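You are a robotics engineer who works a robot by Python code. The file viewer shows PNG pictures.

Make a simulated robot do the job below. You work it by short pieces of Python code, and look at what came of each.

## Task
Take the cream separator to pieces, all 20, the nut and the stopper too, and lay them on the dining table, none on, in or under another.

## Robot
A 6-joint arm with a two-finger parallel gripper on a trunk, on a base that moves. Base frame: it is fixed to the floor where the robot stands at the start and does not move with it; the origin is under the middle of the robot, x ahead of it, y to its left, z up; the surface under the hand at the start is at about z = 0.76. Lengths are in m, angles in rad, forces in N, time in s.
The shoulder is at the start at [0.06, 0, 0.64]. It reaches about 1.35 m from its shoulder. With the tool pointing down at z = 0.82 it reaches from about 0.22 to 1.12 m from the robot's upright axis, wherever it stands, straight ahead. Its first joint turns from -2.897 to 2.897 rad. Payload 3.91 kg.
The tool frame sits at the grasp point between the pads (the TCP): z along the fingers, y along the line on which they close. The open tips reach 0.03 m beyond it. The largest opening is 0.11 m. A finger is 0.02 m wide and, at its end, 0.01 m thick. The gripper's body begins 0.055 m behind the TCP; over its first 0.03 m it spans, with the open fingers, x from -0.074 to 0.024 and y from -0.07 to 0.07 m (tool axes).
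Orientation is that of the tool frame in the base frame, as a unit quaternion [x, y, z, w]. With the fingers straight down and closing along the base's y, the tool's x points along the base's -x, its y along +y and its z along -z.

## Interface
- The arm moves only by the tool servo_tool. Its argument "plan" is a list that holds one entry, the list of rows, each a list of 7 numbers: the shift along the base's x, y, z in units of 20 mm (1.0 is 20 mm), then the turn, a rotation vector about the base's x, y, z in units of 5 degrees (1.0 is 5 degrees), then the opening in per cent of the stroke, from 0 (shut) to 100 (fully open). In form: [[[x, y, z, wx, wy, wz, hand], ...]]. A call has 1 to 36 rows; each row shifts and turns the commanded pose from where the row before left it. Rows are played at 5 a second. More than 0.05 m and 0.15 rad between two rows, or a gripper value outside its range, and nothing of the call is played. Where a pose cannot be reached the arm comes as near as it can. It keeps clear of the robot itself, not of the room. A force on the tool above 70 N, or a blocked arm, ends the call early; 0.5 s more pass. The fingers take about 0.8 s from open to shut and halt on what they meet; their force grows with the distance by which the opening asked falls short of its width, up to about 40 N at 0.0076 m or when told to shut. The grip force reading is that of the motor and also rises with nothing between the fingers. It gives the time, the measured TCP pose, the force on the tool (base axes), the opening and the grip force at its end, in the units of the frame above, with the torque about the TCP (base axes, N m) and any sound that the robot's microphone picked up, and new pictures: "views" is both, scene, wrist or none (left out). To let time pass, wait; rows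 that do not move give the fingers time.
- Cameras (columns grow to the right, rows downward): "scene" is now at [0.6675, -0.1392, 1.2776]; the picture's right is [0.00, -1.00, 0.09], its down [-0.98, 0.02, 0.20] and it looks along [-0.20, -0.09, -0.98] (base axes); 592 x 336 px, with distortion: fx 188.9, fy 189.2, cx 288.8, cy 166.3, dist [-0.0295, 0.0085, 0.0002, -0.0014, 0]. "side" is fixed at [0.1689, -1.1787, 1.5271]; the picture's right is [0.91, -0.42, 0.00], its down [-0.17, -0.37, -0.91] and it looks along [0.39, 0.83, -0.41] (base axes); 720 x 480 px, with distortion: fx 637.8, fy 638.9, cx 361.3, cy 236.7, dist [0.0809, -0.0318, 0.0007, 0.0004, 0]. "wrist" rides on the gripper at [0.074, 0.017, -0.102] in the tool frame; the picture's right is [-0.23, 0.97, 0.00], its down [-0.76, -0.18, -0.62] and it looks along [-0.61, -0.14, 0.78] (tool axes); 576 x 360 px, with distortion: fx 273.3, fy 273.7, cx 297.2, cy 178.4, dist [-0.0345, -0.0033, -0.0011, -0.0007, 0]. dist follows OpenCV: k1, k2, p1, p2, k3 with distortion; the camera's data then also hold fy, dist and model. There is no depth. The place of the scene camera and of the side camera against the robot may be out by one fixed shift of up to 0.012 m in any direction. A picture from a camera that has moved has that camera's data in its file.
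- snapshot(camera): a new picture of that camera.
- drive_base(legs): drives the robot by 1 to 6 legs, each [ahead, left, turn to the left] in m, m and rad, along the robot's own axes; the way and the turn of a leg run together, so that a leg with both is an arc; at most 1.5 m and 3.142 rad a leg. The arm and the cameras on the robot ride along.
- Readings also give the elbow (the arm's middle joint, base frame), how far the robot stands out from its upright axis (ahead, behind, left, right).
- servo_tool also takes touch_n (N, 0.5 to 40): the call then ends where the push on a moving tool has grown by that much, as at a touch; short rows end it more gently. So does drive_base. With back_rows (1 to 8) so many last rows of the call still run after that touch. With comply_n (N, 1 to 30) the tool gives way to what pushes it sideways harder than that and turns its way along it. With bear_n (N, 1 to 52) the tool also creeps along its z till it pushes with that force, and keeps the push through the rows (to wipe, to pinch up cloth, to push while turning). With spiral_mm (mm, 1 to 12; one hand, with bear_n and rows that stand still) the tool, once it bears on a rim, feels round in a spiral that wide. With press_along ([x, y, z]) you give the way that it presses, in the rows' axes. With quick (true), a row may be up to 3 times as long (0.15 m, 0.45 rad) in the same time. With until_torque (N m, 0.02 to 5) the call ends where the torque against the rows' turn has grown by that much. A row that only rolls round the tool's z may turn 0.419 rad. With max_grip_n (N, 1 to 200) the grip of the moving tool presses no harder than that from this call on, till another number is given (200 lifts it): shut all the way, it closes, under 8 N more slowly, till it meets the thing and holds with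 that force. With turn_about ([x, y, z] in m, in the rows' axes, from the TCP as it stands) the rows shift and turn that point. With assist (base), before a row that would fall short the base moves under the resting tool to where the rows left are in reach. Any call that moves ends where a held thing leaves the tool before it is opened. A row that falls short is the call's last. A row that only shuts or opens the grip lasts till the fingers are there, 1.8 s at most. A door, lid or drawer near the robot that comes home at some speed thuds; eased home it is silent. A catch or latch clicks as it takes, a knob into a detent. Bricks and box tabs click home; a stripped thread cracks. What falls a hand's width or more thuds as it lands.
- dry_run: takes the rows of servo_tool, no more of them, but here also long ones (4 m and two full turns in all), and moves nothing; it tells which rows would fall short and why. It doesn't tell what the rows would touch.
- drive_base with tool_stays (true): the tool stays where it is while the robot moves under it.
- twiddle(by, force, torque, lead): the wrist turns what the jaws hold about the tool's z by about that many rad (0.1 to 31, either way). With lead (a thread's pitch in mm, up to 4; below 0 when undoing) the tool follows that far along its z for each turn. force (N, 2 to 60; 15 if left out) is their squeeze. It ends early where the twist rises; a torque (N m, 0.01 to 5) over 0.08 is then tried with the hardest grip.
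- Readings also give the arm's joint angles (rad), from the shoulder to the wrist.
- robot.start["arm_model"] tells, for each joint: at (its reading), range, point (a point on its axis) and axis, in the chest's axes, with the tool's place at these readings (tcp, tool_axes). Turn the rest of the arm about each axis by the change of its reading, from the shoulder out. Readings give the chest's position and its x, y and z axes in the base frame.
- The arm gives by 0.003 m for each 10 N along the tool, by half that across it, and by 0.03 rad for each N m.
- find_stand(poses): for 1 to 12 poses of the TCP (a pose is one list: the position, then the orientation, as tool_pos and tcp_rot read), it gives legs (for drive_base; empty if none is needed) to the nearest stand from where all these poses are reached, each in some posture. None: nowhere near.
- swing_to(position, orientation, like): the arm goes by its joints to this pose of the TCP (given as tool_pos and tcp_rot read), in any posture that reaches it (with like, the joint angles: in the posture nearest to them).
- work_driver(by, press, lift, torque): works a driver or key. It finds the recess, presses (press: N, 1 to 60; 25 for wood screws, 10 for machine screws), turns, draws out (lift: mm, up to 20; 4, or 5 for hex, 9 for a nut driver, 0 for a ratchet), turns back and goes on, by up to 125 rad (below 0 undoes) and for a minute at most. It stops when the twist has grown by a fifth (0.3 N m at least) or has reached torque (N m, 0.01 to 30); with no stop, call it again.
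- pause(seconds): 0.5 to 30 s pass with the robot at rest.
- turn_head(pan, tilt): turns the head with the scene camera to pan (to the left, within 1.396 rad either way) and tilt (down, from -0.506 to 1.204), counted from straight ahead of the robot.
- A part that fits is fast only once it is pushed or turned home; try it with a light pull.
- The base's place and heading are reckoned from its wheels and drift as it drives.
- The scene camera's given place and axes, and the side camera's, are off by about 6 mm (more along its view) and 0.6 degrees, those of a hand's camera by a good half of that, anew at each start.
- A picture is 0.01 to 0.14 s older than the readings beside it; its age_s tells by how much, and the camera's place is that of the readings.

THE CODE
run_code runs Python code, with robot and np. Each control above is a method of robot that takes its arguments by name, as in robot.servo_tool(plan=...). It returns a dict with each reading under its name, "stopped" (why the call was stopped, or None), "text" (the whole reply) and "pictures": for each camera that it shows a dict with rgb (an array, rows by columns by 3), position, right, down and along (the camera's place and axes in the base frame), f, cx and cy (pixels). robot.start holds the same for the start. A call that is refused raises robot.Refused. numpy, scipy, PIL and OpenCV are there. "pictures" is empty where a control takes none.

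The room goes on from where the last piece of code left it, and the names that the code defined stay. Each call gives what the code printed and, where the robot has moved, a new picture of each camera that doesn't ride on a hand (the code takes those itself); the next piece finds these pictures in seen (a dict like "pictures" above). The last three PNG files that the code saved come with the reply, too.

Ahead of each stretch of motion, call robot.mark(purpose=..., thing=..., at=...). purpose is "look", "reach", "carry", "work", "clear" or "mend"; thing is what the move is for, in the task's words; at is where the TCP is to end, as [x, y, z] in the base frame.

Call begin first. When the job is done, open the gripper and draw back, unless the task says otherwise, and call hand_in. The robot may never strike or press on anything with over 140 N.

Request:
begin()

```text
The code runs in /workdir/runs/start0.
time_s: 0.0
tool_pos: [0.5801, -0.1288, 1.2583]
tcp_rot: [0.0, 1.0, 0.0, -0.001]
ft_force: [0.6, 0.0, 0.7]
ft_torque: [0.0, 0.03, -0.01]
opening: 0.11
grip_force: 0.1
joint angles: [0.244, -0.021, 0.0, 1.241, 0.0, 1.92, -0.244]
elbow: [0.0917, -0.0061, 1.234]
robot x, y, heading: [-0.0016, -0.0007, 0.002]
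stands out: [0.7, 0.305, 0.305, 0.305]
chest position: [0.0619, -0.0004, 0.6394]
chest axes: [[1.0, 0.0, -0.0027], [0.0, 1.0, 0.0004], [0.0027, -0.0004, 1.0]]
head pan, tilt: [-0.093, 0.202]
at 0 s; pictures: scene, side
```

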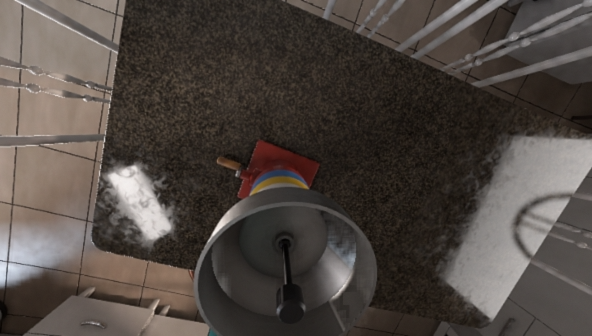

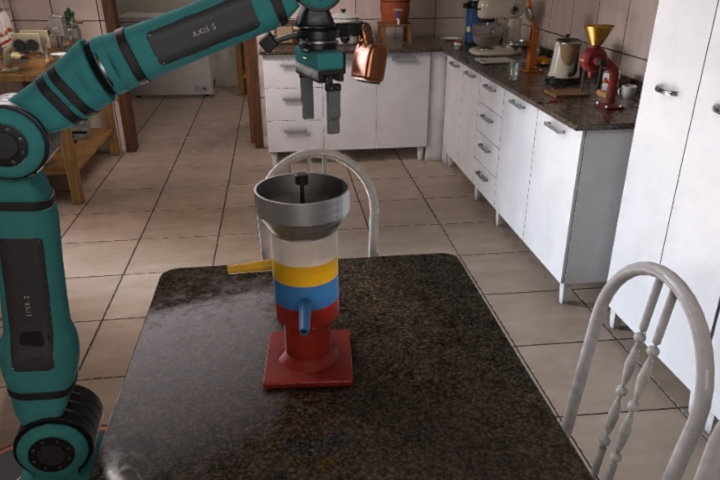

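```python
import json
from PIL import Image
print({k:(v if k!='pictures' else None) for k,v in robot.start.items()})
for c,p in robot.start['pictures'].items():
    print(c,{k:v for k,v in p.items() if k!='rgb'})
print([m for m in dir(robot) if not m.startswith('_')])
w=robot.snapshot(camera='wrist')
print(w['text'])
print({k:v for k,v in w['pictures']['wrist'].items() if k!='rgb'})
def save(rgb,name,scale=2,box=None):
    im=Image.fromarray(np.asarray(rgb).astype(np.uint8))
    if box: im=im.crop(box)
    im=im.resize((int(im.width*scale),int(im.height*scale)),Image.BICUBIC)
    im.save(name)
save(w['pictures']['wrist']['rgb'],'w.png',2)
save(robot.start['pictures']['side']['rgb'],'s.png',4,(200,140,420,410))
save(robot.start['pictures']['scene']['rgb'],'c.png',2.5)
```

```text
{'stopped': None, 'text': 'time_s: 0.0\ntool_pos: [0.5801, -0.1288, 1.2583]\ntcp_rot: [0.0, 1.0, 0.0, -0.001]\nft_force: [0.6, 0.0, 0.7]\nft_torque: [0.0, 0.03, -0.01]\nopening: 0.11\ngrip_force: 0.1\njoint angles: [0.244, -0.021, 0.0, 1.241, 0.0, 1.92, -0.244]\nelbow: [0.0917, -0.0061, 1.234]\nrobot x, y, heading: [-0.0016, -0.0007, 0.002]\nstands out: [0.7, 0.305, 0.305, 0.305]\nchest position: [0.0619, -0.0004, 0.6394]\nchest axes: [[1.0, 0.0, -0.0027], [0.0, 1.0, 0.0004], [0.0027, -0.0004, 1.0]]\nhead pan, tilt: [-0.093, 0.202]', 'time_s': 0.0, 'tool_pos': [0.5801, -0.1288, 1.2583], 'tcp_rot': [0.0, 1.0, 0.0, -0.001], 'ft_force': [0.6, 0.0, 0.7], 'ft_torque': [0.0, 0.03, -0.01], 'opening': 0.11, 'grip_force': 0.1, 'joint angles': [0.244, -0.021, 0.0, 1.241, 0.0, 1.92, -0.244], 'elbow': [0.0917, -0.0061, 1.234], 'robot x, y, heading': [-0.0016, -0.0007, 0.002], 'stands out': [0.7, 0.305, 0.305, 0.305], 'chest position': [0.0619, -0.0004, 0.6394], 'chest axes': [[1.0, 0.0, -0.0027], [0.0, 1.0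, 0.0004], [0.0027, -0.0004, 1.0]], 'head pan, tilt': [-0.093, 0.202], 'pictures': None, 'arm_model': {'at': [0.24382, -0.02094, 0.0, 1.24128, 0.00035, 1.91969, -0.24365], 'range': [[-2.86234, 2.86234], [-1.46608, 2.05949], [0.0, 0.0], [0.03491, 2.56563], [-2.86234, 2.86234], [-2.00713, 2.00713], [-3.00197, 3.00197]], 'point': [[-0.0013, 0.0002, -0.1493], [-0.0017, 0.0003, 0.0007], [-0.0058, 0.0013, 0.1785], [0.0294, -0.0076, 0.5944], [0.1733, -0.0434, 0.6984], [0.5121, -0.1277, 0.8271], [0.5124, -0.1278, 0.7571]], 'axis': [[0.0027, -0.0004, -1.0], [0.2414, 0.9704, 0.0002], [0.0, 0.0, 0.0], [0.2414, 0.9704, 0.0002], [0.9105, -0.2266, 0.346], [0.2413, 0.9705, 0.0006], [0.0044, -0.0005, -1.0]], 'slides': [False, False, False, False, False, False, False], 'tcp': [0.513, -0.1278, 0.6221], 'tool_axes': [[-1.0, 0.0, -0.0044], [0.0, 1.0, -0.0005], [0.0044, -0.0005, -1.0]]}}
scene {'position': array([ 0.6675, -0.1392,  1.2776]), 'right': array([ 1.000e-04, -9.958e-01,  9.170e-02]), 'down': array([-0.9792,  0.0185,  0.202 ]), 'along': array([-0.2028, -0.0898, -0.9751]), 'f': 188.9, 'cx': 288.8, 'cy': 166.3, 'fy': 189.2, 'dist': array([-0.0295,  0.0085,  0.0002, -0.0014,  0.    ]), 'model': 'radial', 'age_s': 0.112}
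wrist {'position': array([ 0.5056, -0.112 ,  1.3598]), 'right': array([2.261e-01, 9.741e-01, 7.000e-04]), 'down': array([ 0.7631, -0.1775,  0.6214]), 'along': array([ 0.6055, -0.14  , -0.7834]), 'f': 273.3, 'cx': 297.2, 'cy': 178.4, 'fy': 273.7, 'dist': array([-0.0345, -0.0033, -0.0011, -0.0007,  0.    ]), 'model': 'radial', 'age_s': 0.082}
side {'position': array([ 0.1689, -1.1787,  1.5271]), 'right': array([ 0.9061, -0.4232,  0.    ]), 'down': array([-0.1719, -0.3681, -0.9138]), 'along': array([ 0.3867,  0.8279, -0.4063]), 'f': 637.8, 'cx': 361.3, 'cy': 236.7, 'fy': 638.9, 'dist': array([ 0.0809, -0.0318,  0.0007,  0.0004,  0.    ]), 'model': 'radial', 'age_s': 0.08}
['Refused', 'start']
taken
{'position': array([ 0.5056, -0.112 ,  1.3598]), 'right': array([2.261e-01, 9.741e-01, 7.000e-04]), 'down': array([ 0.7631, -0.1775,  0.6214]), 'along': array([ 0.6055, -0.14  , -0.7834]), 'f': 273.3, 'cx': 297.2, 'cy': 178.4, 'fy': 273.7, 'dist': array([-0.0345, -0.0033, -0.0011, -0.0007,  0.    ]), 'model': 'radial', 'age_s': 0.082}
at 0 s; pictures: w.png, s.png, c.png
```

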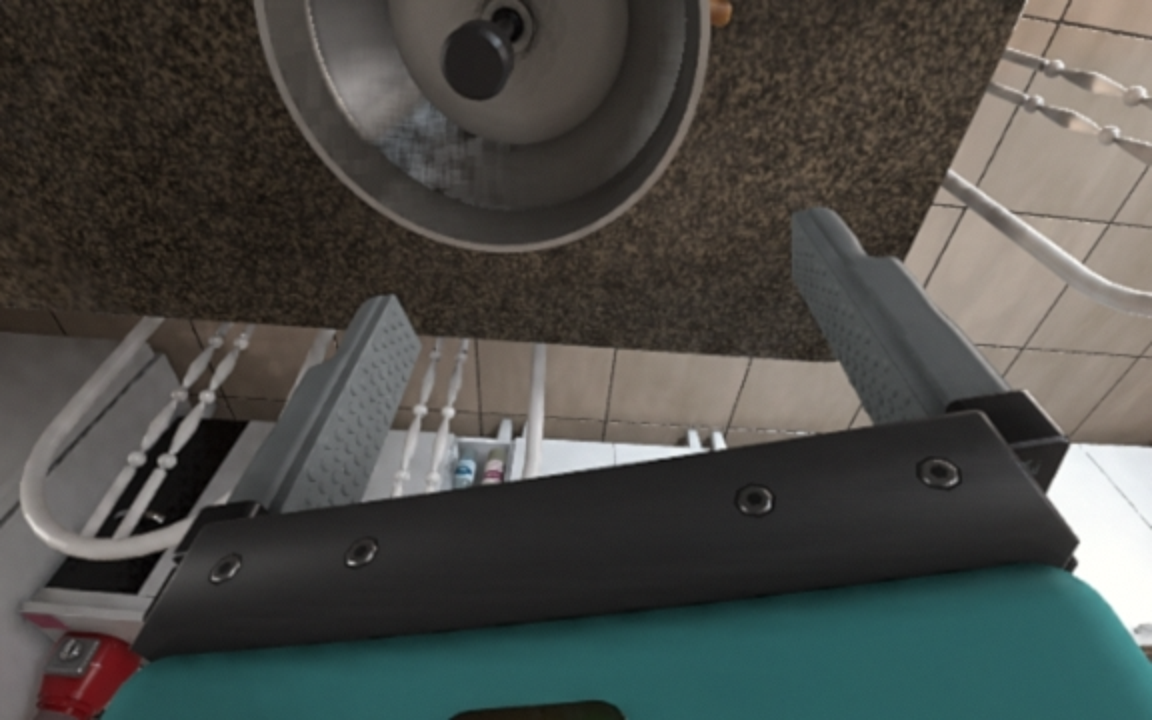

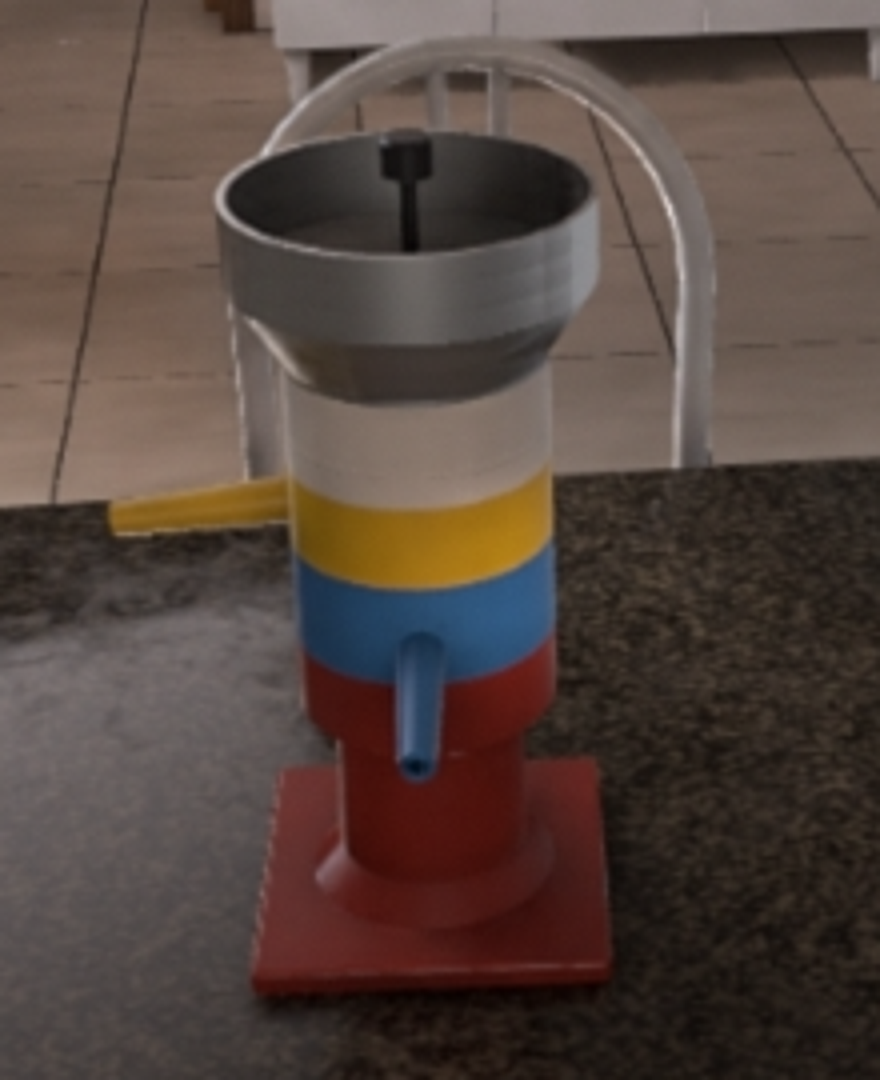

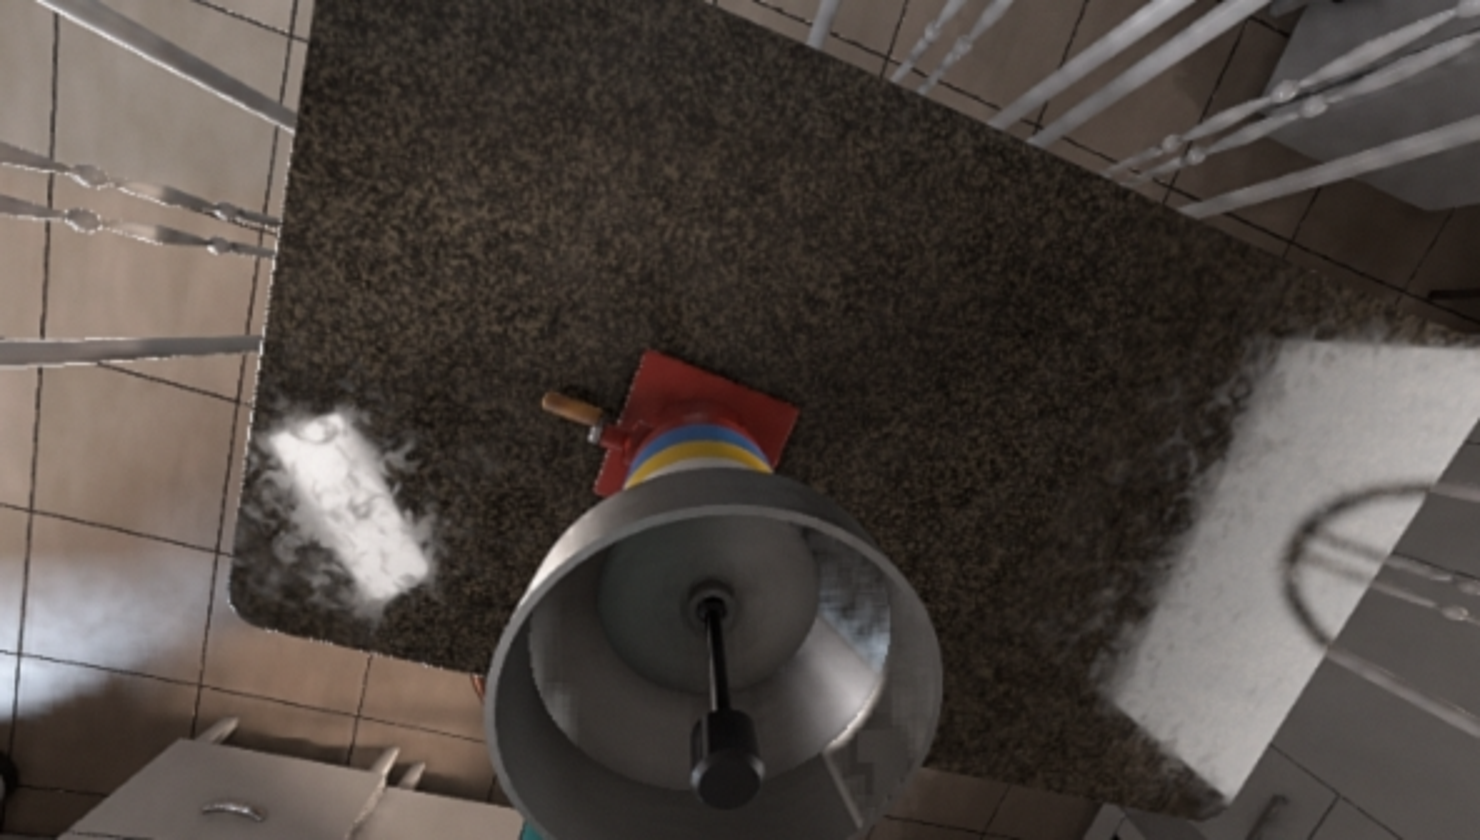

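```python
import cv2
from scipy.spatial.transform import Rotation as Rot
from scipy.optimize import least_squares
from PIL import ImageDraw
def Kof(p): return np.array([[p['f'],0,p['cx']],[0,p['fy'],p['cy']],[0,0,1.]])
def Rof(p):
    M=np.array([p['right'],p['down'],p['along']],float)
    u,s,vt=np.linalg.svd(M); return u@vt
def ray(p,u,v):
    n=cv2.undistortPointsIter(np.array([[[u,v]]],float),Kof(p),np.array(p['dist'],float),None,None,(3,50,1e-9))[0,0]
    d=Rof(p).T@np.array([n[0],n[1],1.]); return d/np.linalg.norm(d)
def proj(p,X):
    X=np.atleast_2d(np.array(X,float))
    Xc=(X-np.array(p['position']))@Rof(p).T
    uv,_=cv2.projectPoints(Xc,np.zeros(3),np.zeros(3),Kof(p),np.array(p['dist'],float))
    return uv[:,0,:]
def onz(p,u,v,z):
    d=ray(p,u,v); o=np.array(p['position']); return o+d*(z-o[2])/d[2]
def tri(obs):
    A=np.zeros((3,3));b=np.zeros(3)
    for p,u,v in obs:
        d=ray(p,u,v);M=np.eye(3)-np.outer(d,d);A+=M;b+=M@np.array(p['position'])
    X=np.linalg.solve(A,b)
    return X,[np.round(proj(p,X)[0]-[u,v],1) for p,u,v in obs]
np.set_printoptions(precision=4,suppress=True,linewidth=150)
P0=robot.start['pictures']; S=P0['side'];C=P0['scene'];W=w['pictures']['wrist']
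print('knob top',tri([(S,200+406/4,140+138/4),(C,728/2.5,777/2.5),(W,476/2,63/2)]))
print('knob top',tri([(C,728/2.5,777/2.5),(W,476/2,63/2)]))
print('plate corners')
for u,v in [(648,351),(798,407),(596,490)]: print(onz(C,u/2.5,v/2.5,0.775))
for u,v in [(252,978),(612,968),(597,760),(283,770)]: print(onz(S,200+u/4,140+v/4,0.775))
print('table scene')
for u,v in [(315,0),(275,260),(230,590),(245,622),(480,675),(925,768),(1225,815),(1480,335),(1180,212),(720,5),(1480,440)]: print((u,v),onz(C,u/2.5,v/2.5,0.76))
print('table side')
for u,v in [(160,272),(172,267),(445,252),(460,260),(590,478),(100,460),(130,360)]: print((u,v),onz(S,u,v,0.76))
print('wrist')
for u,v in [(0,305),(830,360),(1025,0),(910,255)]: print(onz(W,u/2,v/2,0.76))
```

```text
knob top (array([ 0.5312, -0.1537,  1.1651]), [array([0.5, 0.9]), array([3., 4.]), array([4.7, 0.3])])
knob top (array([ 0.5309, -0.1545,  1.1622]), [array([3.5, 0.7]), array([ 4.1, -0.8])])
plate corners
[ 0.6336 -0.1077  0.775 ]
[ 0.5712 -0.2699  0.775 ]
[ 0.4822 -0.0462  0.775 ]
[ 0.4232 -0.1925  0.775 ]
[ 0.5811 -0.2587  0.775 ]
[ 0.6493 -0.0881  0.775 ]
[ 0.4915 -0.0248  0.775 ]
table scene
(315, 0) [0.9513 0.1828 0.76  ]
(275, 260) [0.7251 0.2558 0.76  ]
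(230, 590) [0.3709 0.367  0.76  ]
(245, 622) [0.3301 0.3594 0.76  ]
(480, 675) [0.2433 0.1089 0.76  ]
(925, 768) [ 0.0412 -0.4789  0.76  ]
(1225, 815) [-0.1118 -1.0037  0.76  ]
(1480, 335) [ 0.6487 -1.1813  0.76  ]
(1180, 212) [ 0.7902 -0.7197  0.76  ]
(720, 5) [ 0.9651 -0.1854  0.76  ]
(1480, 440) [ 0.5063 -1.2378  0.76  ]
table side
(160, 272) [0.326 0.402 0.76 ]
(172, 267) [0.3592 0.4184 0.76  ]
(445, 252) [1.0671 0.1897 0.76  ]
(460, 260) [1.0771 0.1289 0.76  ]
(590, 478) [ 0.8299 -0.6194  0.76  ]
(100, 460) [ 0.1304 -0.2487  0.76  ]
(130, 360) [0.2077 0.0233 0.76  ]
wrist
[ 0.6989 -0.9891  0.76  ]
[1.0507 0.105  0.76  ]
[0.6414 0.2779 0.76  ]
[0.9017 0.1973 0.76  ]
at 0 s; pictures: none, as the robot has not moved
```

```python
print(proj(S,C['position']),proj(S,W['position']),proj(S,robot.start['tool_pos']))
save(S['rgb'],'s.png',5,(230,0,430,160))
def fitcirc(obs,x0,fix=None):
    # obs: list of (cam,u,v); horizontal circle cx,cy,z,r
    def full(x):
        x=np.array(x,float)
        if fix:
            for k,v in fix.items(): x[k]=v
        return x
    def res(x):
        cx,cy,z,r=full(x); out=[]
        for p,u,v in obs:
            t=np.linspace(0,2*np.pi,1440)
            uv=proj(p,np.c_[cx+r*np.cos(t),cy+r*np.sin(t),np.full_like(t,z)])
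            a=uv[:-1];b=uv[1:];q=np.array([u,v]);ab=b-a
            s=np.clip(((q-a)*ab).sum(1)/((ab*ab).sum(1)+1e-12),0,1)
            d=np.linalg.norm(a+s[:,None]*ab-q,axis=1);i=d.argmin()
            sg=np.sign(ab[i,0]*(q-a[i])[1]-ab[i,1]*(q-a[i])[0])
            out.append(d[i]*sg)
        return np.array(out)
    r=least_squares(res,x0,diff_step=1e-4)
    return full(r.x),r.fun
oc=[(C,u/2.5,v/2.5) for u,v in [(485,710),(520,605),(600,537),(715,506),(830,530),(910,595),(942,680),(922,770),(497,790)]]
ow=[(W,u/2,v/2) for u,v in [(256,10),(285,115),(370,205),(500,251),(620,207),(690,110),(711,10)]]
os_=[(S,200+u/4,140+v/4) for u,v in [(215,198),(300,245),(410,254),(520,235),(598,185),(520,140),(300,147)]]
for o in (oc+ow,oc+ow+os_,oc+os_,ow+os_):
    print(fitcirc(o,[0.535,-0.15,1.14,0.08]))
```

```text
[[367.8793 103.3037]] [[274.4126  59.6565]] [[320.9738 117.5623]]
(array([ 0.5276, -0.1552,  1.1393,  0.0814]), array([ 2.1855,  4.0692,  3.4749,  1.3897, -2.4355, -4.4048, -3.3947, -2.1491,  3.119 ,  0.2861,  5.1724,  3.2871,  2.2057, -2.569 , -4.9949,
       -4.602 ]))
(array([ 0.5289, -0.1549,  1.1415,  0.0805]), array([ 1.8929,  4.3319,  4.056 ,  2.1124, -1.8059, -4.1412, -3.6425, -2.7996,  2.3995,  0.9521,  5.0085,  2.4094,  0.8116, -3.8859, -5.6366,
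       -4.4281,  2.2548, -1.2089, -1.0251, -1.4711,  3.2508,  1.7847,  0.9171]))
(array([ 0.5304, -0.1517,  1.1417,  0.0801]), array([-2.0401,  0.4565,  1.1248,  0.7334, -1.2328, -1.646 , -0.1364,  0.5708, -0.5518,  2.688 , -0.218 , -0.0749, -0.5838,  3.3168,  1.1734,
        0.37  ]))
(array([ 0.5284, -0.1576,  1.1439,  0.0792]), array([-2.7814,  1.7452,  0.1957,  0.5336, -1.6886, -1.4827,  0.7703,  2.9794, -0.0629,  0.0487, -0.4617,  3.4745,  1.2108,  0.4336]))
at 0 s; pictures: s.png
```

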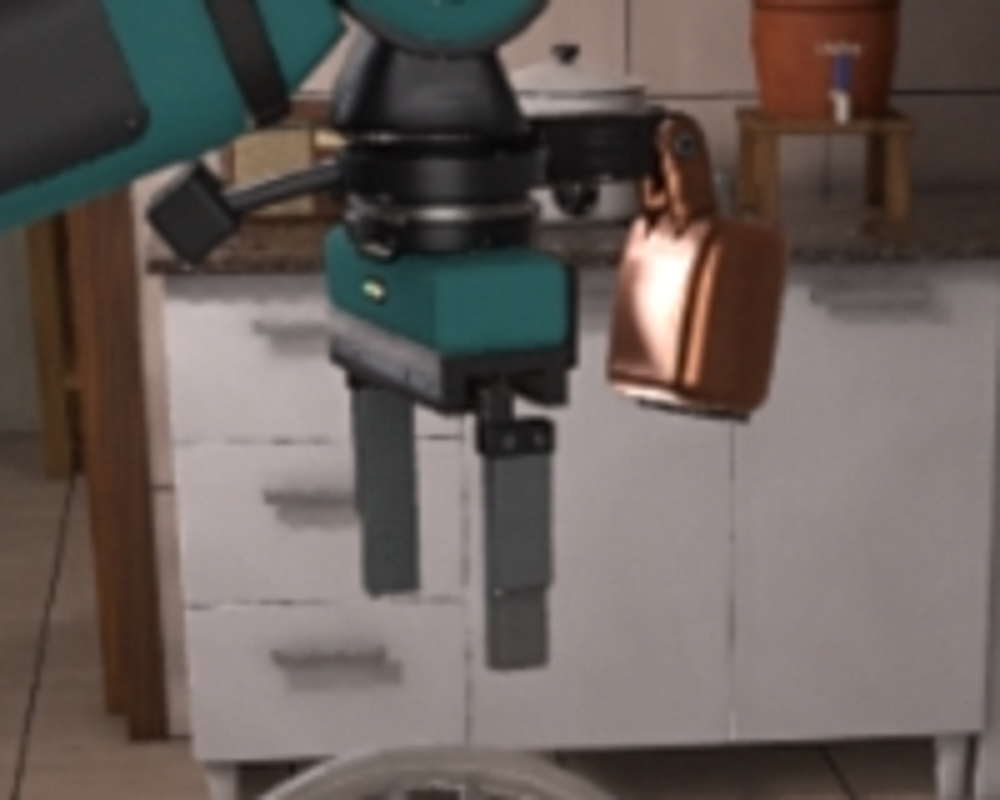

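```python
st=robot.start
def TR(r): return np.array(r['tool_pos'],float),Rot.from_quat(r['tcp_rot'])
tp,tR=TR(st)
def overlay(p,name,scale=2,box=None,lines=(),pts=(),gain=1.0,gamma=1.0,grid=0):
    a=np.asarray(p['rgb']).astype(float)/255
    a=np.clip((a*gain)**gamma,0,1)*255
    im=Image.fromarray(a.astype(np.uint8))
    x0,y0=(box[0],box[1]) if box else (0,0)
    if box: im=im.crop(box)
    w_,h_=im.size
    im=im.resize((int(w_*scale),int(h_*scale)),Image.BICUBIC)
    d=ImageDraw.Draw(im)
    f=lambda uv:[((u+0.5-x0)*scale,(v+0.5-y0)*scale) for u,v in uv]
    for L,col in lines: d.line(f(proj(p,L)),fill=col,width=1)
    for X,col in pts:
        for u,v in f(proj(p,X)): d.line([(u-4,v),(u+4,v)],fill=col);d.line([(u,v-4),(u,v+4)],fill=col)
    if grid:
        for u in range((x0//grid+1)*grid,x0+w_,grid):
            uu=(u+.5-x0)*scale;d.line([(uu,0),(uu,8)],fill='yellow');d.text((uu+2,8),str(u),fill='yellow')
        for v in range((y0//grid+1)*grid,y0+h_,grid):
            vv=(v+.5-y0)*scale;d.line([(0,vv),(8,vv)],fill='yellow');d.text((10,vv-5),str(v),fill='yellow')
    im.save(name)
def circ(cx,cy,z,r,n=90):
    t=np.linspace(0,2*np.pi,n+1); return np.c_[cx+r*np.cos(t),cy+r*np.sin(t),np.full_like(t,z)]
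def fingerlines(tp,tR,op):
    L=[]
    for s in (1,-1):
        y=s*op/2
        L.append((tp+tR.apply([[0.01,y,-0.04],[0.01,y,0.03],[-0.01,y,0.03],[-0.01,y,-0.04]]),'lime'))
        L.append((tp+tR.apply([[0.01,y,0.03],[0.01,y+s*0.01,0.03],[0.01,y+s*0.01,0.0]]),'red'))
    return L
overlay(W,'w.png',3,(80,80,540,280),fingerlines(tp,tR,0.11),gamma=0.7,grid=20)
overlay(S,'s.png',6,(240,0,410,150),fingerlines(tp,tR,0.11),gamma=0.8,grid=20)
print(tR.inv().apply(C['position']-tp), tR.inv().apply(Rof(C)))
```

```text
[-0.0874 -0.0104 -0.0195] [[ 0.0001 -0.9958 -0.0917]
 [ 0.9796  0.0185 -0.2   ]
 [ 0.2009 -0.0898  0.9755]]
at 0 s; pictures: w.png, s.png
```

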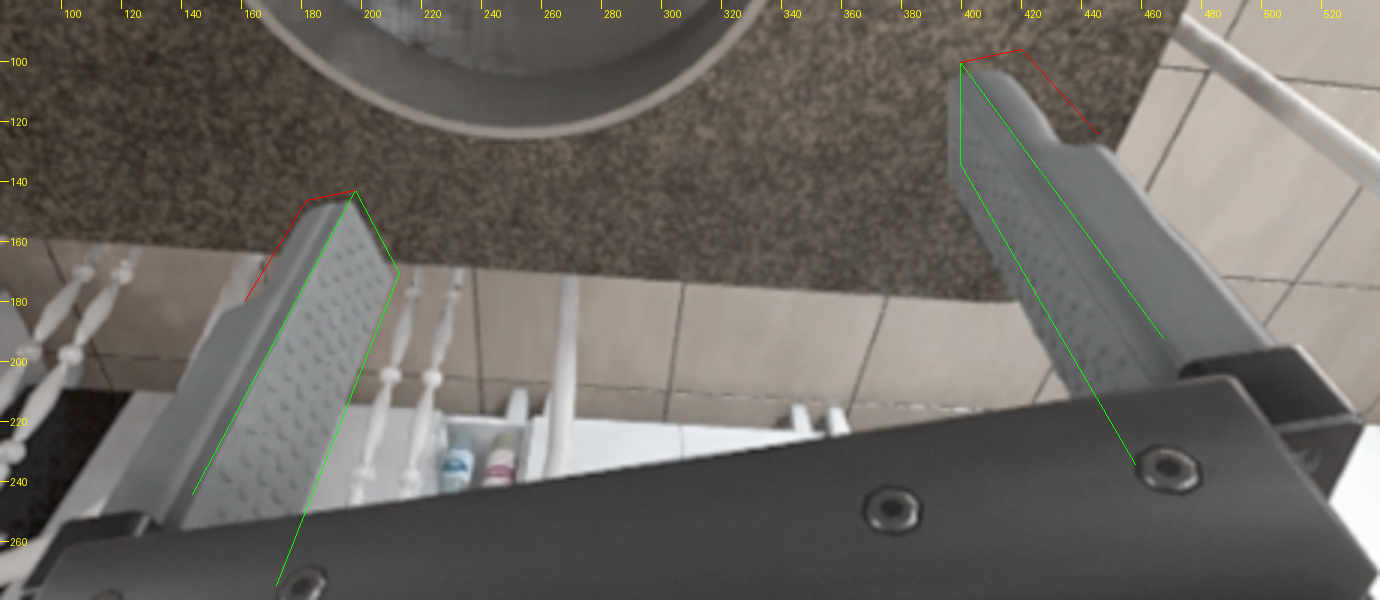

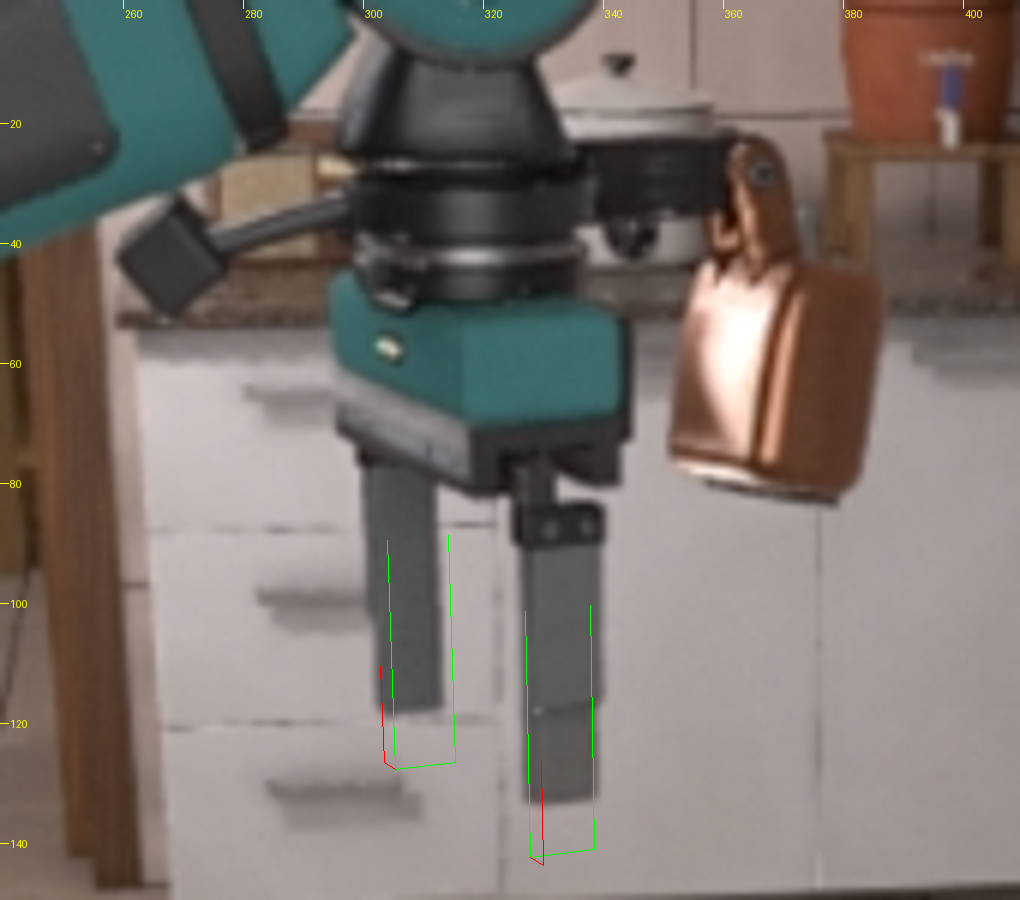

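```python
def ortho(p,z,xr,yr,res):
    xs=np.arange(xr[1],xr[0],-res); ys=np.arange(yr[1],yr[0],-res)
    X,Y=np.meshgrid(xs,ys,indexing='ij')
    Pw=np.c_[X.ravel(),Y.ravel(),np.full(X.size,z)]
    Xc=(Pw-np.array(p['position']))@Rof(p).T
    ok=Xc[:,2]>0.02
    n=Xc[:,:2]/np.maximum(Xc[:,2:],0.02); r2=(n*n).sum(1)
    k1,k2,p1,p2,k3=p['dist']; g=1+k1*r2+k2*r2*r2
    xd=n[:,0]*g+2*p1*n[:,0]*n[:,1]+p2*(r2+2*n[:,0]**2); yd=n[:,1]*g+p1*(r2+2*n[:,1]**2)+2*p2*n[:,0]*n[:,1]
    u=xd*p['f']+p['cx']; v=yd*p['fy']+p['cy']
    h,w_=p['rgb'].shape[:2]
    ok&=(r2<4)&(u>1)&(u<w_-2)&(v>1)&(v<h-2)
    u[~ok]=-10;v[~ok]=-10
    im=cv2.remap(np.asarray(p['rgb']).astype(np.uint8),u.reshape(X.shape).astype(np.float32),v.reshape(X.shape).astype(np.float32),cv2.INTER_CUBIC)
    return im,ok.reshape(X.shape),xs,ys
ims=[ortho(p,0.76,(-0.2,1.2),(-1.3,0.5),0.003)[0] for p in (C,W,S)]
Image.fromarray(np.clip((np.vstack(ims)/255.)**0.7*255,0,255).astype(np.uint8)).save('o.png')
save(S['rgb'],'s.png',2.5,(0,60,260,480))
```

```text
at 0 s; pictures: o.png, s.png
```

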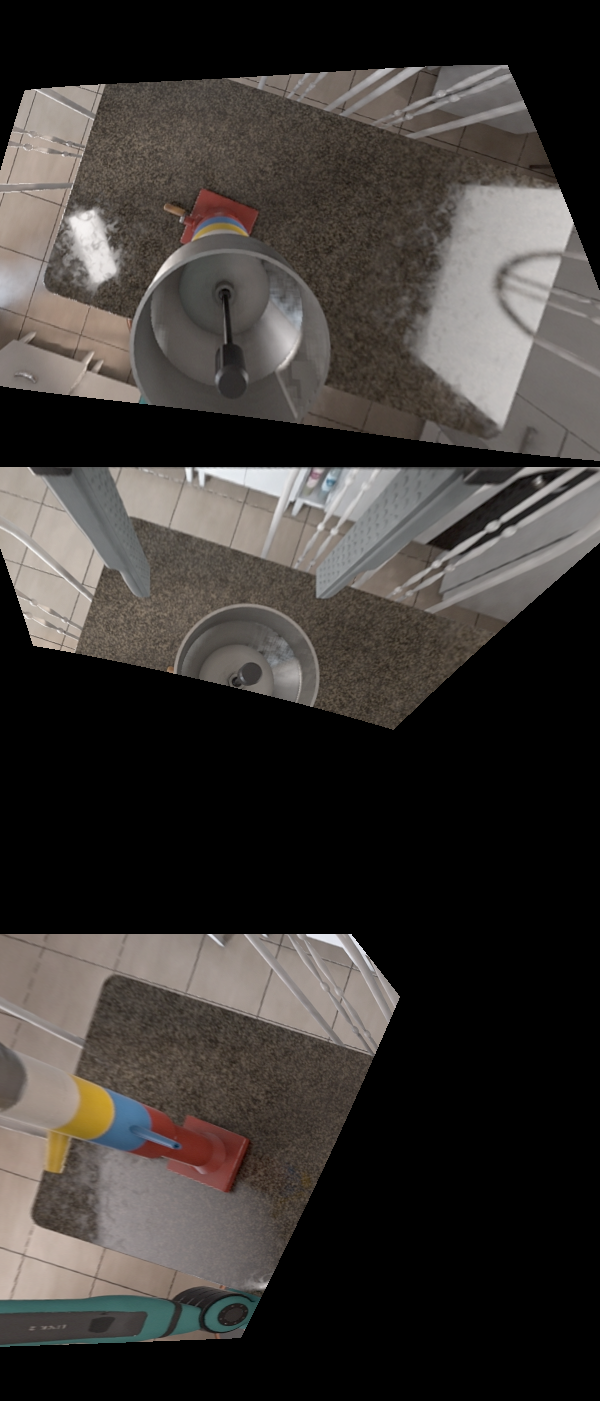

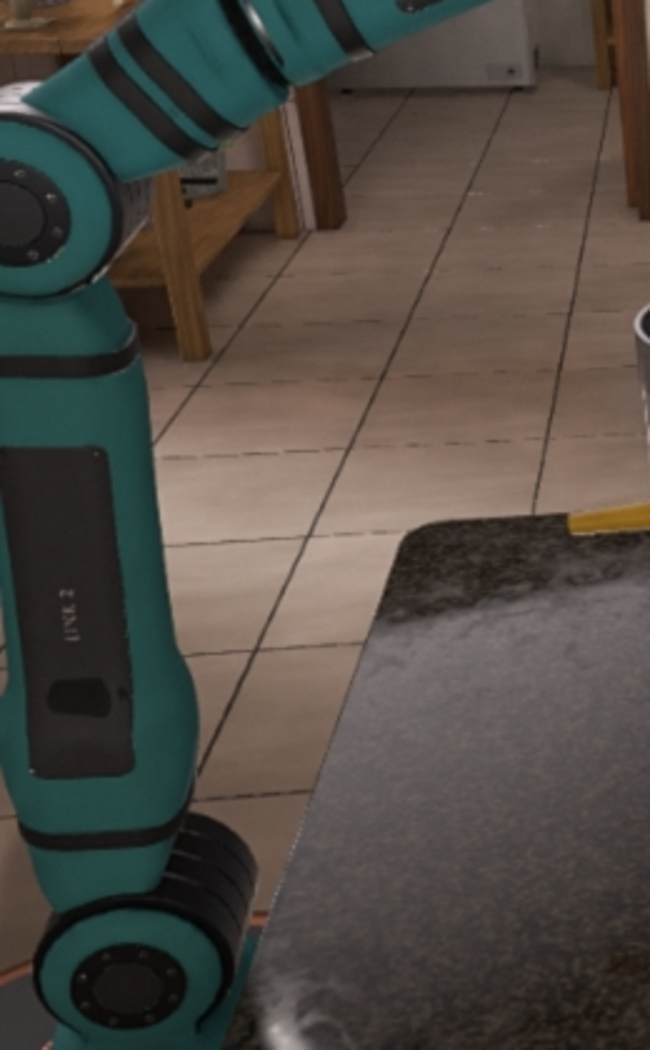

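```python
CAL={'wrist':np.zeros(6),'scene':np.zeros(6),'side':np.zeros(6),'shift':np.zeros(3),'zt':0.76}
FR=[]
def addframe(cam,p,r):
    f=dict(p); f['cam']=cam; f['tp'],f['tR']=TR(r); f['op']=r['opening']; f['id']=len(FR); FR.append(f); return f
def cc(f,cal=None):
    cal=cal or CAL
    d=cal[f['cam']]; R=Rof(f); q=dict(f)
    q['position']=np.array(f['position'])+R.T@d[:3]+(cal['shift'] if f['cam']=='scene' else 0)
    R2=Rot.from_rotvec(d[3:]).as_matrix()@R
    q['right'],q['down'],q['along']=R2
    return q
fC=addframe('scene',C,st);fW=addframe('wrist',W,st);fS=addframe('side',S,st)
TO=np.array([0.32,0.405]);TA=np.array([np.cos(np.radians(-17.7)),np.sin(np.radians(-17.7))]);TB=np.array([TA[1],-TA[0]])
def tab(xy): d=np.array(xy)[...,:2]-TO; return np.stack([d@TA,d@TB],-1)
def untab(a,b): return TO+a*TA+b*TB
def hp(im,s1,s2):
    g=np.log(cv2.cvtColor(im,cv2.COLOR_RGB2GRAY).astype(np.float32)+8)
    return cv2.GaussianBlur(g,(0,0),s1)-cv2.GaussianBlur(g,(0,0),s2)
def match(f1,f2,res=0.002,half=20,srch=16,thr=0.5,step=25):
    a,b=cc(f1),cc(f2);z=CAL['zt']
    i1,o1,xs,ys=ortho(a,z,(-0.1,1.15),(-1.1,0.45),res); i2,o2,_,_=ortho(b,z,(-0.1,1.15),(-1.1,0.45),res)
    g1,g2=hp(i1,1.0,5),hp(i2,1.0,5); out=[]
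    m=half+srch
    for i in range(m,len(xs)-m,step):
        for j in range(m,len(ys)-m,step):
            t=tab([xs[i],ys[j]])
            if not(0.05<t[0]<0.74 and 0.05<t[1]<1.3): continue
            if not(o1[i-half:i+half,j-half:j+half].all() and o2[i-half-4:i+half+4,j-half-4:j+half+4].all()): continue
            A=g1[i-half:i+half,j-half:j+half]
            pa=i1[i-half:i+half,j-half:j+half].astype(float)
            if cv2.GaussianBlur(pa,(0,0),3).std(axis=(0,1)).max()>9: continue
            r=cv2.matchTemplate(g2[i-m:i+m,j-m:j+m],A,cv2.TM_CCOEFF_NORMED)
            k=np.unravel_index(r.argmax(),r.shape)
            if r[k]<thr or min(k)==0 or max(k)==2*srch: continue
            sub=lambda l,c,h:0.5*(l-h)/(l-2*c+h)
            di=k[0]-srch+sub(r[k[0]-1,k[1]],r[k],r[k[0]+1,k[1]]);dj=k[1]-srch+sub(r[k[0],k[1]-1],r[k],r[k[0],k[1]+1])
            X1=[xs[i]+res/2,ys[j]+res/2,z];X2=[X1[0]-di*res,X1[1]-dj*res,z]
            out.append((f1['id'],f2['id'],proj(a,X1)[0],proj(b,X2)[0],r[k],di*res,dj*res))
    return out
M=[]
for f1,f2 in ((fC,fW),(fC,fS),(fW,fS)):
    m=match(f1,f2,srch=22,thr=0.4); print(len(m)); M+=m
    for q in m[::4]: print(np.round(q[2]),round(q[4],2),round(q[5],4),round(q[6],4))
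```

```text
70
[246.  22.] 0.47 0.0023 0.0063
[205.  43.] 0.89 0.0005 0.0072
[287.  46.] 0.93 0.0012 0.0045
[164.  65.] 0.44 -0.0007 0.0071
[247.  66.] 0.97 -0.0002 0.0061
[362.  70.] 0.91 0.0008 0.0007
[187.  87.] 0.94 -0.0015 0.0073
[378.  90.] 0.8 -0.0002 -0.0002
[148. 107.] 0.97 -0.002 0.0073
[229. 108.] 0.5 -0.0024 0.0062
[426. 110.] 0.93 -0.0015 -0.004
[486. 111.] 0.85 -0.0014 -0.011
[408. 128.] 0.93 -0.0029 -0.0022
[468. 128.] 0.89 -0.0029 -0.0082
[421. 145.] 0.93 -0.0037 -0.0031
[479. 145.] 0.79 -0.0039 -0.0095
[448. 161.] 0.89 -0.005 -0.0053
[431. 177.] 0.92 -0.0062 -0.0034
75
[246.  22.] 0.45 -0.0189 -0.0281
[183.  43.] 0.84 -0.0179 -0.0315
[267.  45.] 0.91 -0.018 -0.0268
[142.  64.] 0.8 -0.0165 -0.0338
[227.  66.] 0.87 -0.017 -0.0284
[307.  68.] 0.93 -0.0176 -0.0248
[380.  71.] 0.94 -0.0184 -0.0232
[208.  87.] 0.9 -0.016 -0.0292
[287.  88.] 0.9 -0.017 -0.025
[361.  90.] 0.94 -0.0175 -0.0227
[189. 108.] 0.65 -0.0155 -0.0298
[268. 108.] 0.92 -0.0159 -0.0255
[342. 109.] 0.94 -0.0168 -0.0224
[211. 127.] 0.47 -0.0149 -0.0276
[287. 127.] 0.93 -0.0154 -0.0241
[358. 128.] 0.93 -0.0166 -0.0215
[340. 146.] 0.93 -0.0156 -0.0214
[356. 163.] 0.94 -0.0153 -0.0204
[353. 195.] 0.9 -0.0139 -0.0192
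32
[383. 162.] 0.83 -0.0225 -0.0384
[324. 158.] 0.87 -0.0214 -0.0332
[321. 142.] 0.89 -0.0194 -0.0327
[446.  98.] 0.8 -0.0156 -0.0422
[318. 124.] 0.8 -0.0174 -0.0322
[425.  81.] 0.79 -0.0144 -0.0395
[335. 100.] 0.56 -0.0162 -0.0335
[378.  69.] 0.81 -0.0134 -0.0356
at 0 s; pictures: none, as the robot has not moved
```

```python
def undist(f,uv):
    return cv2.undistortPointsIter(np.array(uv,float).reshape(-1,1,2),Kof(f),np.array(f['dist'],float),None,None,(3,50,1e-9))[:,0]
def onzs(p,n,z):
    d=np.c_[n,np.ones(len(n))]@Rof(p); o=np.array(p['position']); return o+d*((z-o[2])/d[:,2:3])
KP=[] # (frame,world point,uv,sigma)
for y,uvs in ((0.055,[(302.8,118),(313,117.5)]),(-0.065,[(326.7,133.2),(338.8,132.6)])):
    pass
KP.append((fS,tp+tR.apply([0,0.055,0.03]),(308.3,117.8),1.0))
KP.append((fS,tp+tR.apply([0,-0.063,0.03]),(332.7,132.9),1.0))
KP.append((fW,tp+tR.apply([0,0.055,0.03]),(395.5,121),1.5))
KP.append((fW,tp+tR.apply([0,-0.055,0.03]),(203,159),1.5))
ZT=[(0.76,0.006)]
def bundle(verbose=True,perframe=0.0007):
    groups={}
    for q in M: groups.setdefault((q[0],q[1]),[]).append(q)
    G=[(FR[a],FR[b],undist(FR[a],[q[2] for q in g]),undist(FR[b],[q[3] for q in g])) for (a,b),g in groups.items()]
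    def unpack(x): return {'wrist':x[0:6],'scene':x[6:12],'side':x[12:18],'shift':x[18:21],'zt':x[21]}
    def res(x):
        c=unpack(x);out=[]
        for f1,f2,n1,n2 in G:
            d=(onzs(cc(f1,c),n1,c['zt'])-onzs(cc(f2,c),n2,c['zt']))[:,:2]
            out.append(d.ravel()/0.001/max(1,np.sqrt(len(n1)/10)))
        for f,X,uv,s in KP: out.append((proj(cc(f,c),X)[0]-uv)/s)
        out+= [c['wrist'][:3]/0.0025,c['wrist'][3:]/0.005,c['scene'][:3]/0.005,c['scene'][3:]/0.008,c['side'][:3]/0.01,c['side'][3:]/0.008,c['shift']/0.005]
        out.append([(c['zt']-z)/s for z,s in ZT])
        return np.concatenate(out)
    x0=np.r_[CAL['wrist'],CAL['scene'],CAL['side'],CAL['shift'],CAL['zt']]
    r=least_squares(res,x0,loss='soft_l1',x_scale=0.01)
    CAL.update(unpack(r.x))
    sd=np.sqrt(np.diag(np.linalg.inv(r.jac.T@r.jac)))
    if verbose:
        print(CAL);print('sd',sd)
        for f1,f2,n1,n2 in G:
            d=(onzs(cc(f1),n1,CAL['zt'])-onzs(cc(f2),n2,CAL['zt']))[:,:2]
            print(f1['id'],f1['cam'],f2['id'],f2['cam'],len(n1),np.median(d,0)*1000,np.median(abs(d),0)*1000)
        for f,X,uv,s in KP: print(f['cam'],proj(cc(f),X)[0]-uv)
bundle()
c_,w_,s_=cc(fC),cc(fW),cc(fS)
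oc=[(c_,u-.5,v-.5) for _,u,v in oc];ow=[(w_,u-.5,v-.5) for _,u,v in ow];os_=[(s_,u-.5,v-.5) for _,u,v in os_]
print(fitcirc(oc+ow+os_,[0.535,-0.15,1.13,0.085]))
print('knob top',tri([(s_,199.5+406/4,139.5+138/4),(c_,728/2.5-.5,777/2.5-.5),(w_,476/2-.5,63/2-.5)]))
```

```text
{'wrist': array([ 0.0017, -0.0018, -0.0016,  0.0058, -0.0008,  0.0019]), 'scene': array([ 0.0038, -0.0036,  0.002 ,  0.0045,  0.0076,  0.0052]), 'side': array([-0.0004,  0.0121,  0.0105,  0.0033, -0.0024, -0.0036]), 'shift': array([ 0.0029, -0.0042, -0.0024]), 'zt': np.float64(0.7622714903118479)}
sd [0.0008 0.0008 0.0013 0.0029 0.0036 0.0032 0.0052 0.0048 0.0041 0.0044 0.0031 0.0036 0.0044 0.0026 0.0098 0.0016 0.0035 0.0022 0.0047 0.0052 0.0041
 0.0044]
0 scene 1 wrist 70 [-0.0829 -0.0047] [0.2013 0.1167]
0 scene 2 side 75 [ 0.0063 -0.0198] [0.1386 0.1274]
1 wrist 2 side 32 [-0.0884 -0.0054] [0.1686 0.1429]
side [-0.115  -0.1887]
side [ 0.3842 -0.1688]
wrist [-0.0866 -0.4479]
wrist [ 0.2877 -0.1261]
(array([ 0.5295, -0.1591,  1.13  ,  0.0838]), array([-1.4399,  0.3077,  0.8485,  0.6667, -1.0197, -1.3274,  0.1605,  0.9792,  0.7974, -1.9173,  2.3228,  0.5343,  0.6722, -1.5138, -0.9601,
        1.7171, -0.2713, -0.4177,  0.0605, -0.5304,  0.9775, -0.9355, -1.7092]))
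knob top (array([ 0.5309, -0.1589,  1.152 ]), [array([0., 0.]), array([-1. , -0.2]), array([-1.2,  0.2])])
at 0 s; pictures: none, as the robot has not moved
```

```python
AX=np.array([0.5303,-0.159])
def hgt(p,u,v,r,ax=None):
    # height at which the pixel ray meets the cylinder of radius r (near side)
    ax=AX if ax is None else ax
    d=ray(p,u,v);o=np.array(p['position']);q=o[:2]-ax
    A=d[:2]@d[:2];B=2*q@d[:2];Cc=q@q-r*r;D=B*B-4*A*Cc
    t=(-B-np.sqrt(max(D,0)))/(2*A);return (o+t*d)[2]
def rad(p,u,v,ax=None):
    ax=AX if ax is None else ax
    d=ray(p,u,v);o=np.array(p['position']);t=-(o[:2]-ax)@d[:2]/(d[:2]@d[:2]);X=o+t*d;return np.linalg.norm(X[:2]-ax),X[2]
g=lambda u,v:(199.5+u/4,139.5+v/4)
for n,(u,v) in dict(knobL=(381,158),knobR=(432,158),whL=(288,440),whR=(552,440),blL=(298,600),blR=(555,600),colL=(340,800),colR=(524,800)).items(): print(n,rad(s_,*g(u,v)))
for n,(u,v,r) in dict(knobbot=(406,181,0.011),tankcyl=(412,345,0.085),tankcone=(418,403,0.06),wh_ye=(420,508,0.06),ye_bl=(425,587,0.06),bl_red=(470,680,0.06),redbot=(470,752,0.06)).items(): print(n,hgt(s_,*g(u,v),r))
L=[(circ(*AX,z,r),'lime') for z,r in ((1.152,0.011),(1.135,0.011),(1.13,0.084),(1.085,0.084),(0.99,0.06))]
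overlay(s_,'s.png',5,(215,150,375,340),L,gamma=0.7)
overlay(c_,'c.png',5,(185,170,385,336),L,gamma=0.7)
overlay(w_,'w.png',4,(110,0,380,140),L,gamma=0.7)
print('table');
for u,v in [(315,0),(275,260),(230,590),(480,675),(925,768),(1225,815),(1180,212),(720,5),(1480,440)]: print((u,v),tab(onz(c_,u/2.5,v/2.5,0.762)))
for u,v in [(160,272),(172,267),(445,252),(460,260),(590,478),(100,460),(130,360)]: print((u,v),tab(onz(s_,u,v,0.762)))
print('plate',[onz(s_,*g(u,v),0.775) for u,v in [(252,978),(612,968),(597,760),(283,770)]])
print('crank',onz(c_,545/2.5,400/2.5,0.85), 'spout y',onz(s_,*g(110,518),0.955),'spout b',onz(s_,*g(417,766),0.915))
```

```text
knobL (np.float64(0.01083446544861378), np.float64(1.1433279228561897))
knobR (np.float64(0.0115671829617769), np.float64(1.1425378278965195))
whL (np.float64(0.05947740996481692), np.float64(1.0097977355621546))
whR (np.float64(0.06215010117083336), np.float64(1.0038693675555936))
blL (np.float64(0.05966186158905548), np.float64(0.9262797522743417))
blR (np.float64(0.06212302490140211), np.float64(0.9192863284180572))
colL (np.float64(0.04547965632093718), np.float64(0.813193957830407))
colR (np.float64(0.0449063524140796), np.float64(0.8068082814702087))
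knobbot 1.1360718248416803
tankcyl 1.0893968407151216
tankcone 1.0512503522463752
wh_ye 1.000208157956072
ye_bl 0.9604712738111109
bl_red 0.9092859305915681
redbot 0.8710423020588184
table
(315, 0) [0.6705 0.0259]
(275, 260) [0.4351 0.0246]
(230, 590) [0.0642 0.0254]
(480, 675) [0.0236 0.3101]
(925, 768) [0.0156 0.9244]
(1225, 815) [0.0342 1.4565]
(1180, 212) [0.7892 0.9182]
(720, 5) [0.7935 0.3688]
(1480, 440) [0.6796 1.4787]
(160, 272) [0.0194 0.0397]
(172, 267) [0.0455 0.0151]
(445, 252) [0.7678 0.0244]
(460, 260) [0.7948 0.0776]
(590, 478) [0.7856 0.8398]
(100, 460) [0.0273 0.6984]
(130, 360) [0.0198 0.4239]
plate [array([ 0.4192, -0.2124,  0.775 ]), array([ 0.573, -0.278,  0.775]), array([ 0.6399, -0.1123,  0.775 ]), array([ 0.4863, -0.0493,  0.775 ])]
crank [ 0.6001 -0.0256  0.85  ] spout y [ 0.4027 -0.0765  0.955 ] spout b [ 0.479 -0.285  0.915]
at 0 s; pictures: s.png, c.png, w.png
```

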